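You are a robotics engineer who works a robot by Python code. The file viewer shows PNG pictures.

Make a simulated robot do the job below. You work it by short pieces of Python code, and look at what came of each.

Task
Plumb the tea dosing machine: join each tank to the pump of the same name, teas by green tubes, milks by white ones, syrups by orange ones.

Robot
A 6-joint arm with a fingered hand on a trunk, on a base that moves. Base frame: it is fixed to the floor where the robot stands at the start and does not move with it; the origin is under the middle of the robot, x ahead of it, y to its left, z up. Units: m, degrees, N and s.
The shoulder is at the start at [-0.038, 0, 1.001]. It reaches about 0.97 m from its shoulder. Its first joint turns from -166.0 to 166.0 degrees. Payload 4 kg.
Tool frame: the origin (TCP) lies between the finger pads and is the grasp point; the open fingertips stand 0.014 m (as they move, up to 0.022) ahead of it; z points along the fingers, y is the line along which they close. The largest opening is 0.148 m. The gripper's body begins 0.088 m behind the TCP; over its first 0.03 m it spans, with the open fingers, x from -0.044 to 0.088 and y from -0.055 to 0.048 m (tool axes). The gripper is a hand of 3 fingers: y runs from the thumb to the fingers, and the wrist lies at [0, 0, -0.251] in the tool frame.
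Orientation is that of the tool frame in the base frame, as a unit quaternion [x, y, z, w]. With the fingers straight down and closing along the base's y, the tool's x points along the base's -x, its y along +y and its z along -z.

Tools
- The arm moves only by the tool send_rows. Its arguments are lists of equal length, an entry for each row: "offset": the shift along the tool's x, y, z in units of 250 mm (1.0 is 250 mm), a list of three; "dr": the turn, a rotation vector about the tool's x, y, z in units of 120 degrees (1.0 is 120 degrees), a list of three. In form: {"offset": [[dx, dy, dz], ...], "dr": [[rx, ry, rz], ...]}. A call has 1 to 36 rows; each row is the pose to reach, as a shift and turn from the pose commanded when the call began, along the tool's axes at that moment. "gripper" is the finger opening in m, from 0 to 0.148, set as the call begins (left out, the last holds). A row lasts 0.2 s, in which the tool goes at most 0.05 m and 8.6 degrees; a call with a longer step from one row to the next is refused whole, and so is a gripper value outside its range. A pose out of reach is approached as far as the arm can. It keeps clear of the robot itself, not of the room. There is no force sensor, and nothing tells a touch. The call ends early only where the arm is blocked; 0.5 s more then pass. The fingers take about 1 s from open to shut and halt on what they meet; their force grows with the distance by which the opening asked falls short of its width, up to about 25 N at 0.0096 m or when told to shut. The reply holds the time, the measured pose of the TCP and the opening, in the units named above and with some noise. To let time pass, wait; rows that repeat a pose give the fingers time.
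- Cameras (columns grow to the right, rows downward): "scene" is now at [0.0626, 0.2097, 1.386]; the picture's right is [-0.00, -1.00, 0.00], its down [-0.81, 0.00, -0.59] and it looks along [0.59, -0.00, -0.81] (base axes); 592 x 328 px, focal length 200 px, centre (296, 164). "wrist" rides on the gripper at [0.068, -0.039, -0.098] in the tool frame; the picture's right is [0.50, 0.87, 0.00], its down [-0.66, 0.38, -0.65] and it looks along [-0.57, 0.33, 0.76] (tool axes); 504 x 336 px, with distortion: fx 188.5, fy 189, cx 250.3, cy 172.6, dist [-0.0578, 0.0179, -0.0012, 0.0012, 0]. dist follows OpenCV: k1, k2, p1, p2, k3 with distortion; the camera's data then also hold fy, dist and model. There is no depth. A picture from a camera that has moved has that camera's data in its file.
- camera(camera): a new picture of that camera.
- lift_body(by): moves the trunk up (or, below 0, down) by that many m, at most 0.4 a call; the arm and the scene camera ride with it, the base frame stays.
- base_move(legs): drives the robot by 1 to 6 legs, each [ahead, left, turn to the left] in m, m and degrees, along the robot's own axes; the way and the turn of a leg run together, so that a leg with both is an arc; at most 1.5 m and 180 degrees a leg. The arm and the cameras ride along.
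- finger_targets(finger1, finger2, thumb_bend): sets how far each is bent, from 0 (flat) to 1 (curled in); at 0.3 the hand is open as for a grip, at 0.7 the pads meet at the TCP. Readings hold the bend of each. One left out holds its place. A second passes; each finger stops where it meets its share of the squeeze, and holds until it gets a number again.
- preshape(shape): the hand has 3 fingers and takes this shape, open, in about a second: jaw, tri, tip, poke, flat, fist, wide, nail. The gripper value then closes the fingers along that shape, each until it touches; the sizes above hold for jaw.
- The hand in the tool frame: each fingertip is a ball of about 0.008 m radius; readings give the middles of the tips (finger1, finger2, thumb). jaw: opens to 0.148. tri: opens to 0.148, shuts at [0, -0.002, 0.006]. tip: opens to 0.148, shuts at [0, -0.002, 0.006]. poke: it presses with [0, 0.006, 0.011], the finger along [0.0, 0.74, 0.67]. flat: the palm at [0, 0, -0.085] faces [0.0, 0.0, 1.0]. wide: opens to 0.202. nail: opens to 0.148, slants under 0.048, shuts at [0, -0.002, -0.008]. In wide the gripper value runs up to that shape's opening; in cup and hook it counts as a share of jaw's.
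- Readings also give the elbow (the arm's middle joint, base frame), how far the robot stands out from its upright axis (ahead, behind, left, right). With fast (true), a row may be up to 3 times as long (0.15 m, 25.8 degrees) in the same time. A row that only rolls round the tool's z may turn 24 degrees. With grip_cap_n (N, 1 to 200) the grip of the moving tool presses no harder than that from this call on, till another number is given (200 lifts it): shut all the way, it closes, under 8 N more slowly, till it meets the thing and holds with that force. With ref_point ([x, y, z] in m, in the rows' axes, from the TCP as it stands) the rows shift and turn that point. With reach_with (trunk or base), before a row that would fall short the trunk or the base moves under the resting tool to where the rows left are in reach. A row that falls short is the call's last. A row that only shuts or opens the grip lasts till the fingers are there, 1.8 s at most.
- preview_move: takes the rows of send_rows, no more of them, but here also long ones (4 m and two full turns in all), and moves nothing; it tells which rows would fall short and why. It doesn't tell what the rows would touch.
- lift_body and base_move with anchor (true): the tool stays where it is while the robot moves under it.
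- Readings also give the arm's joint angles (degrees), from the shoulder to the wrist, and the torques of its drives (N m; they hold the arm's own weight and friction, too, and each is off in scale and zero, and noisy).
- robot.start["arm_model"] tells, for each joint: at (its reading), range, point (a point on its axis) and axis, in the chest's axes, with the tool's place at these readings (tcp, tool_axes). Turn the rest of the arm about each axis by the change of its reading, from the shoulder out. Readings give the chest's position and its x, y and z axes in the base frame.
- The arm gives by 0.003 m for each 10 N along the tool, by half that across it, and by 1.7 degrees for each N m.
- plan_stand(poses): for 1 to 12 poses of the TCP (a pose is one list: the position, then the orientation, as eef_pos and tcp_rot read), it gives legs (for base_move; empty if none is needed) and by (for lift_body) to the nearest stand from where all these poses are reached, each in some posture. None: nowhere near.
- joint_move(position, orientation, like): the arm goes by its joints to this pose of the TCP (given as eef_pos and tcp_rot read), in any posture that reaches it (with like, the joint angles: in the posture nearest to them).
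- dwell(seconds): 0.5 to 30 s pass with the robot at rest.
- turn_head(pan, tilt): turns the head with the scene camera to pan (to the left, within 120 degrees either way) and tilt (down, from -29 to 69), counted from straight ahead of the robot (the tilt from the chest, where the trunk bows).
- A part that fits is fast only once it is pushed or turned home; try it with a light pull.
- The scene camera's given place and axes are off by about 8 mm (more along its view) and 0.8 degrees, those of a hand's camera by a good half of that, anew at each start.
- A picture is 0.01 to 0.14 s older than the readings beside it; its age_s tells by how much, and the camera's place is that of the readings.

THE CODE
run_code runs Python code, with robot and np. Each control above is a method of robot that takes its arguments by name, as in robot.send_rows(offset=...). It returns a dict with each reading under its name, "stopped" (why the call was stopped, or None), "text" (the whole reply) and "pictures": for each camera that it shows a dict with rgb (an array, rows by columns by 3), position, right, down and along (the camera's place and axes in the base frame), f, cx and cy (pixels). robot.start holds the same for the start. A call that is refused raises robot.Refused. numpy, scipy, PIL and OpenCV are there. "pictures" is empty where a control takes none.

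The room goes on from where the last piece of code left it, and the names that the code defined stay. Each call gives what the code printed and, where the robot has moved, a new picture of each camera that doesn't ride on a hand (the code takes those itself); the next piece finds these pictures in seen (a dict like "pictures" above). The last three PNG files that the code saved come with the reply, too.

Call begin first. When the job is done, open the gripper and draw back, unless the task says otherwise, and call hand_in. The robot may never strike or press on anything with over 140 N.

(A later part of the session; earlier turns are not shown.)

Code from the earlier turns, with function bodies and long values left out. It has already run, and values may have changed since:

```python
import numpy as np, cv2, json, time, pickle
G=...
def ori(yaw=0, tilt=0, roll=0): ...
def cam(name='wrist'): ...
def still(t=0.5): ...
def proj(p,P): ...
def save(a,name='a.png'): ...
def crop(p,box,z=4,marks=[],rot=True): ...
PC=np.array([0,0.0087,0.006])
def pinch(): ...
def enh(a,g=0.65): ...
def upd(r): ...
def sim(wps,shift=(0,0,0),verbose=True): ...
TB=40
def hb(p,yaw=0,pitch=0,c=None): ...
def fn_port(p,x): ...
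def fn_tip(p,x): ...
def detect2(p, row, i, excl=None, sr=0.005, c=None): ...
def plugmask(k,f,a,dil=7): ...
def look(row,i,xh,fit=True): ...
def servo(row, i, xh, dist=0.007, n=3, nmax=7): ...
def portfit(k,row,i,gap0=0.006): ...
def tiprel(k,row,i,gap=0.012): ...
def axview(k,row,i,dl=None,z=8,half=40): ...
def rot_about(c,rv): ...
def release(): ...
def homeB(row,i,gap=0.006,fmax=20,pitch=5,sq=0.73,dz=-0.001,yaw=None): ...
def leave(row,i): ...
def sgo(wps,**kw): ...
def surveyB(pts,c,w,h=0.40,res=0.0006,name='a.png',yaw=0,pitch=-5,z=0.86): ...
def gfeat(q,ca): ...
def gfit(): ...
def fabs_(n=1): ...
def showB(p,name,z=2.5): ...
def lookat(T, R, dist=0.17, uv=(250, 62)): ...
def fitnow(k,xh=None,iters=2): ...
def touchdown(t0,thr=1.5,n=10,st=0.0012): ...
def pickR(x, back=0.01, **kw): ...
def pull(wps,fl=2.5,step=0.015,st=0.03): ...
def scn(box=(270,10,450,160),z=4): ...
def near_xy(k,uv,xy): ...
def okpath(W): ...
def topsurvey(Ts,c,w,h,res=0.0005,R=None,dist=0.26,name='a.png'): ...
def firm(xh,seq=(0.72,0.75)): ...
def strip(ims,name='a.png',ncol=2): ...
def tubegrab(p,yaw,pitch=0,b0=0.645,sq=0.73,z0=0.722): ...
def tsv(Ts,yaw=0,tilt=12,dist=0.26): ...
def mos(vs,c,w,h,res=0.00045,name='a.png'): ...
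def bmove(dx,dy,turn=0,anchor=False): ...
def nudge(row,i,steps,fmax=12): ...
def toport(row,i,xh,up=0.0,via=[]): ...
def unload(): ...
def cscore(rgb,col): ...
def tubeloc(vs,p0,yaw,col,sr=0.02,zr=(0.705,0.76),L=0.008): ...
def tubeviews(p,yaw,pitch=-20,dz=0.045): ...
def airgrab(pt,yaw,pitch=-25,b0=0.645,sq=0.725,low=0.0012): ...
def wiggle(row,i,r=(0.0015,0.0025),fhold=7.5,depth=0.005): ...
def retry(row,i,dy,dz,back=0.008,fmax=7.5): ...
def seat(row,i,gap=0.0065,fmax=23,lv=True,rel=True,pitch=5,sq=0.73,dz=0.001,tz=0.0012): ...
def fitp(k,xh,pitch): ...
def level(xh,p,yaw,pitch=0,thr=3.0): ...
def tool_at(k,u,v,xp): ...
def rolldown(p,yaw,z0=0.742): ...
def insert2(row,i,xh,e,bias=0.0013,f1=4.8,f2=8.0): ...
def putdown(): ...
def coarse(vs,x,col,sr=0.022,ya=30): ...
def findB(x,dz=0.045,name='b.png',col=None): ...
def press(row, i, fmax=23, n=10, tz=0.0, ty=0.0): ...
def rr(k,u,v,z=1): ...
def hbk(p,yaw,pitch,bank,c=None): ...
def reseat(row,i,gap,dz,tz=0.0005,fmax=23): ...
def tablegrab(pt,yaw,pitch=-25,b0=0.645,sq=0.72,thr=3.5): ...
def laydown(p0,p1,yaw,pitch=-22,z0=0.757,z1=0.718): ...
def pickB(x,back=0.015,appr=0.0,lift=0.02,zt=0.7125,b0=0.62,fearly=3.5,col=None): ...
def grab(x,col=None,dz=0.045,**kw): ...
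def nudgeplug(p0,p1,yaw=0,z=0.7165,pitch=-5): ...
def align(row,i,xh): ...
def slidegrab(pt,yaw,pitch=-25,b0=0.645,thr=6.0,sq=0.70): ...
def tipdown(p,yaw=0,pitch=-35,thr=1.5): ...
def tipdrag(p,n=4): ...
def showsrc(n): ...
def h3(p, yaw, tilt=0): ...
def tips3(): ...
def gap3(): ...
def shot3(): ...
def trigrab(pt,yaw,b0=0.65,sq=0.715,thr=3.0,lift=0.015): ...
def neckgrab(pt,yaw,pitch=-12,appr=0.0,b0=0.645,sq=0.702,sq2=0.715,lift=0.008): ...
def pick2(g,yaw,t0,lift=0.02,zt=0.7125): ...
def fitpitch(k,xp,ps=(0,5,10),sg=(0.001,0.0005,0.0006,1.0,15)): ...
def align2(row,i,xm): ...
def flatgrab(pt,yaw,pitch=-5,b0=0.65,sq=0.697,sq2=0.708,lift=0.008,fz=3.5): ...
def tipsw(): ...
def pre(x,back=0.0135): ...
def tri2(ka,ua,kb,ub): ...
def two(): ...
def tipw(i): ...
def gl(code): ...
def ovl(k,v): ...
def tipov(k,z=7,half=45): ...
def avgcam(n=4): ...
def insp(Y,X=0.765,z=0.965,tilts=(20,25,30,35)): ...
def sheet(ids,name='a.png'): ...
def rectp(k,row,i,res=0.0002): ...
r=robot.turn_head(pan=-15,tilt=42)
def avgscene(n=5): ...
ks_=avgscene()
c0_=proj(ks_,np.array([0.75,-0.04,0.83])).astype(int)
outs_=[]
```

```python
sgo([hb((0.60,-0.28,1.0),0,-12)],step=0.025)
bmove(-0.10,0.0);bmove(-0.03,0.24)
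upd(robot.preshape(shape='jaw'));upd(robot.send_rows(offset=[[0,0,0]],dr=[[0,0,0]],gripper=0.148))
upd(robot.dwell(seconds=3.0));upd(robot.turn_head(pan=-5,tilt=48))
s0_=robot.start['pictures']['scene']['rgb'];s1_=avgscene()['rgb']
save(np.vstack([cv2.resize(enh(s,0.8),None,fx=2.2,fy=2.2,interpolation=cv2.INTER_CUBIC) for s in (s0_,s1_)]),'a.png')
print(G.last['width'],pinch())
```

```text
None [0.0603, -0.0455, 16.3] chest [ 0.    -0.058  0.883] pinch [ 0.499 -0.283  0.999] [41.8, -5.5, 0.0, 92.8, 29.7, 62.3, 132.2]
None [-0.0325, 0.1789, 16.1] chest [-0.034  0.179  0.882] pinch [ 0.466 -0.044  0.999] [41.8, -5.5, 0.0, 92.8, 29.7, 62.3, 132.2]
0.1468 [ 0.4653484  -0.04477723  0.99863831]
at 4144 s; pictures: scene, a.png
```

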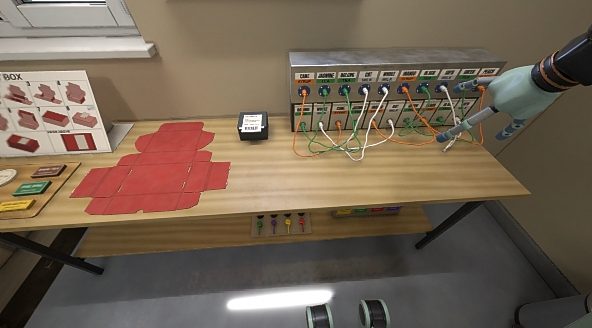

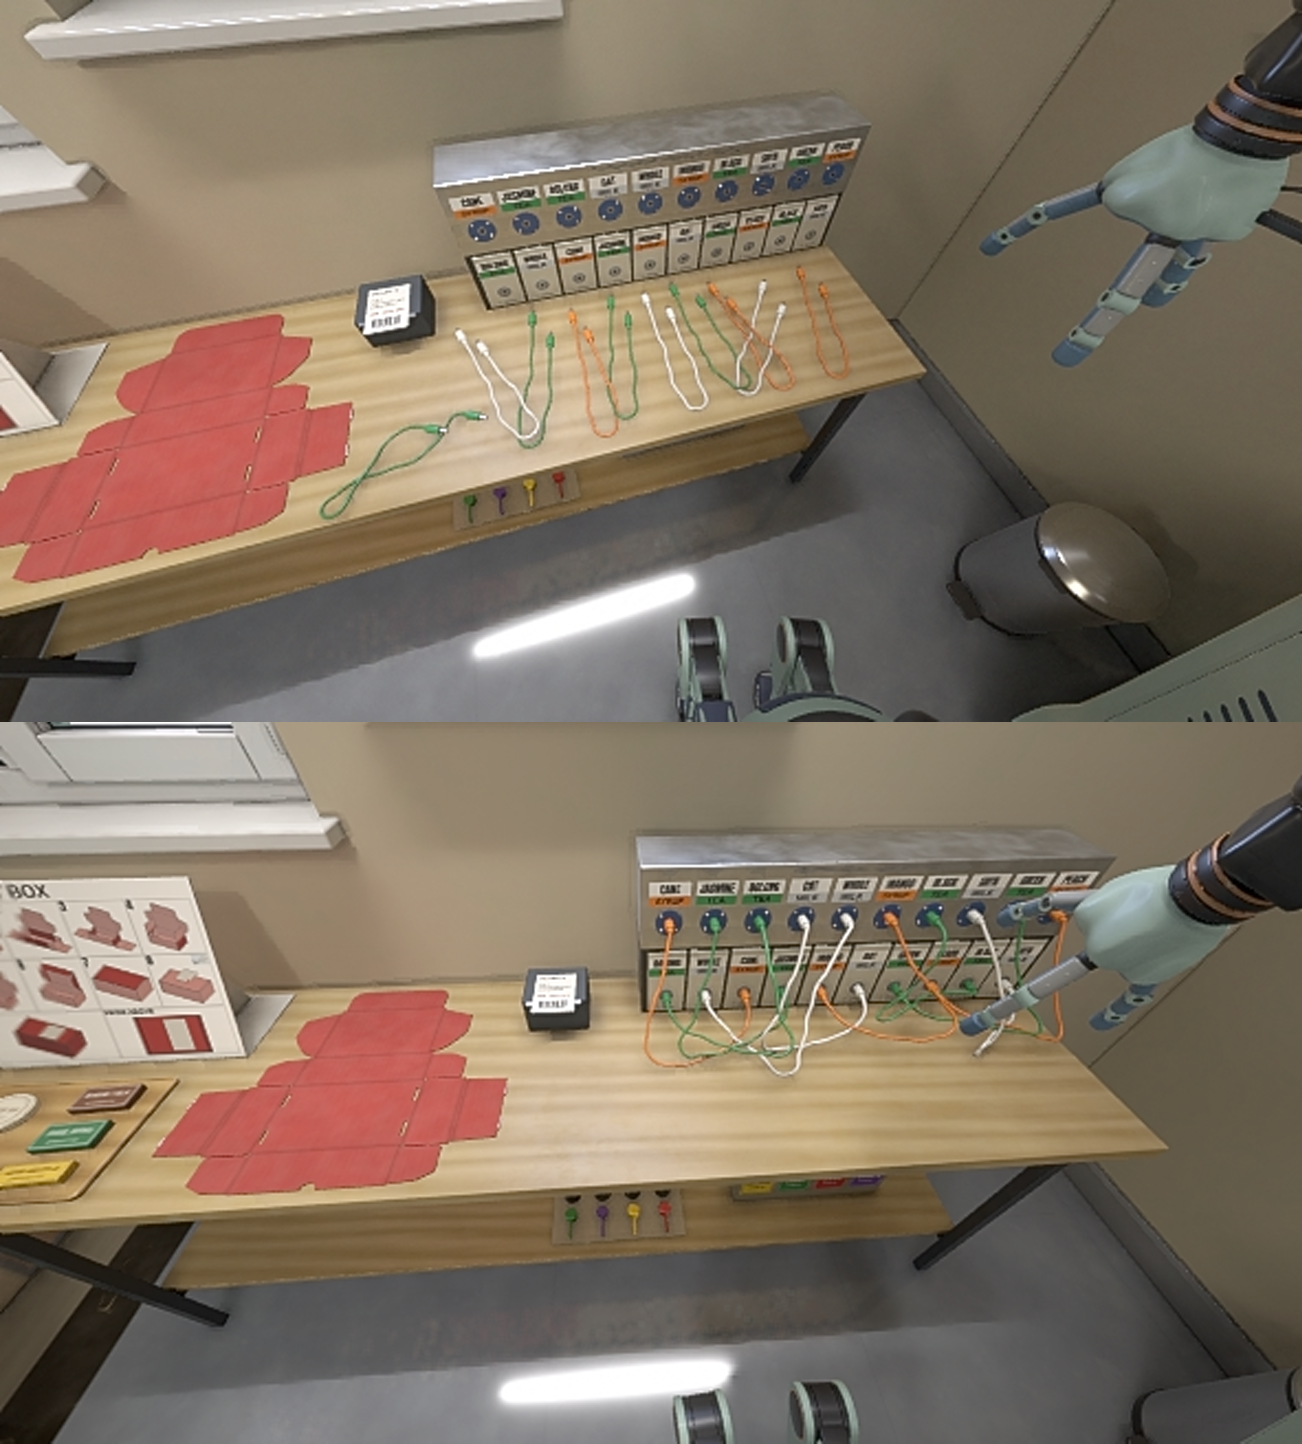

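Request:
hand_in()

```text
Handed in.
```

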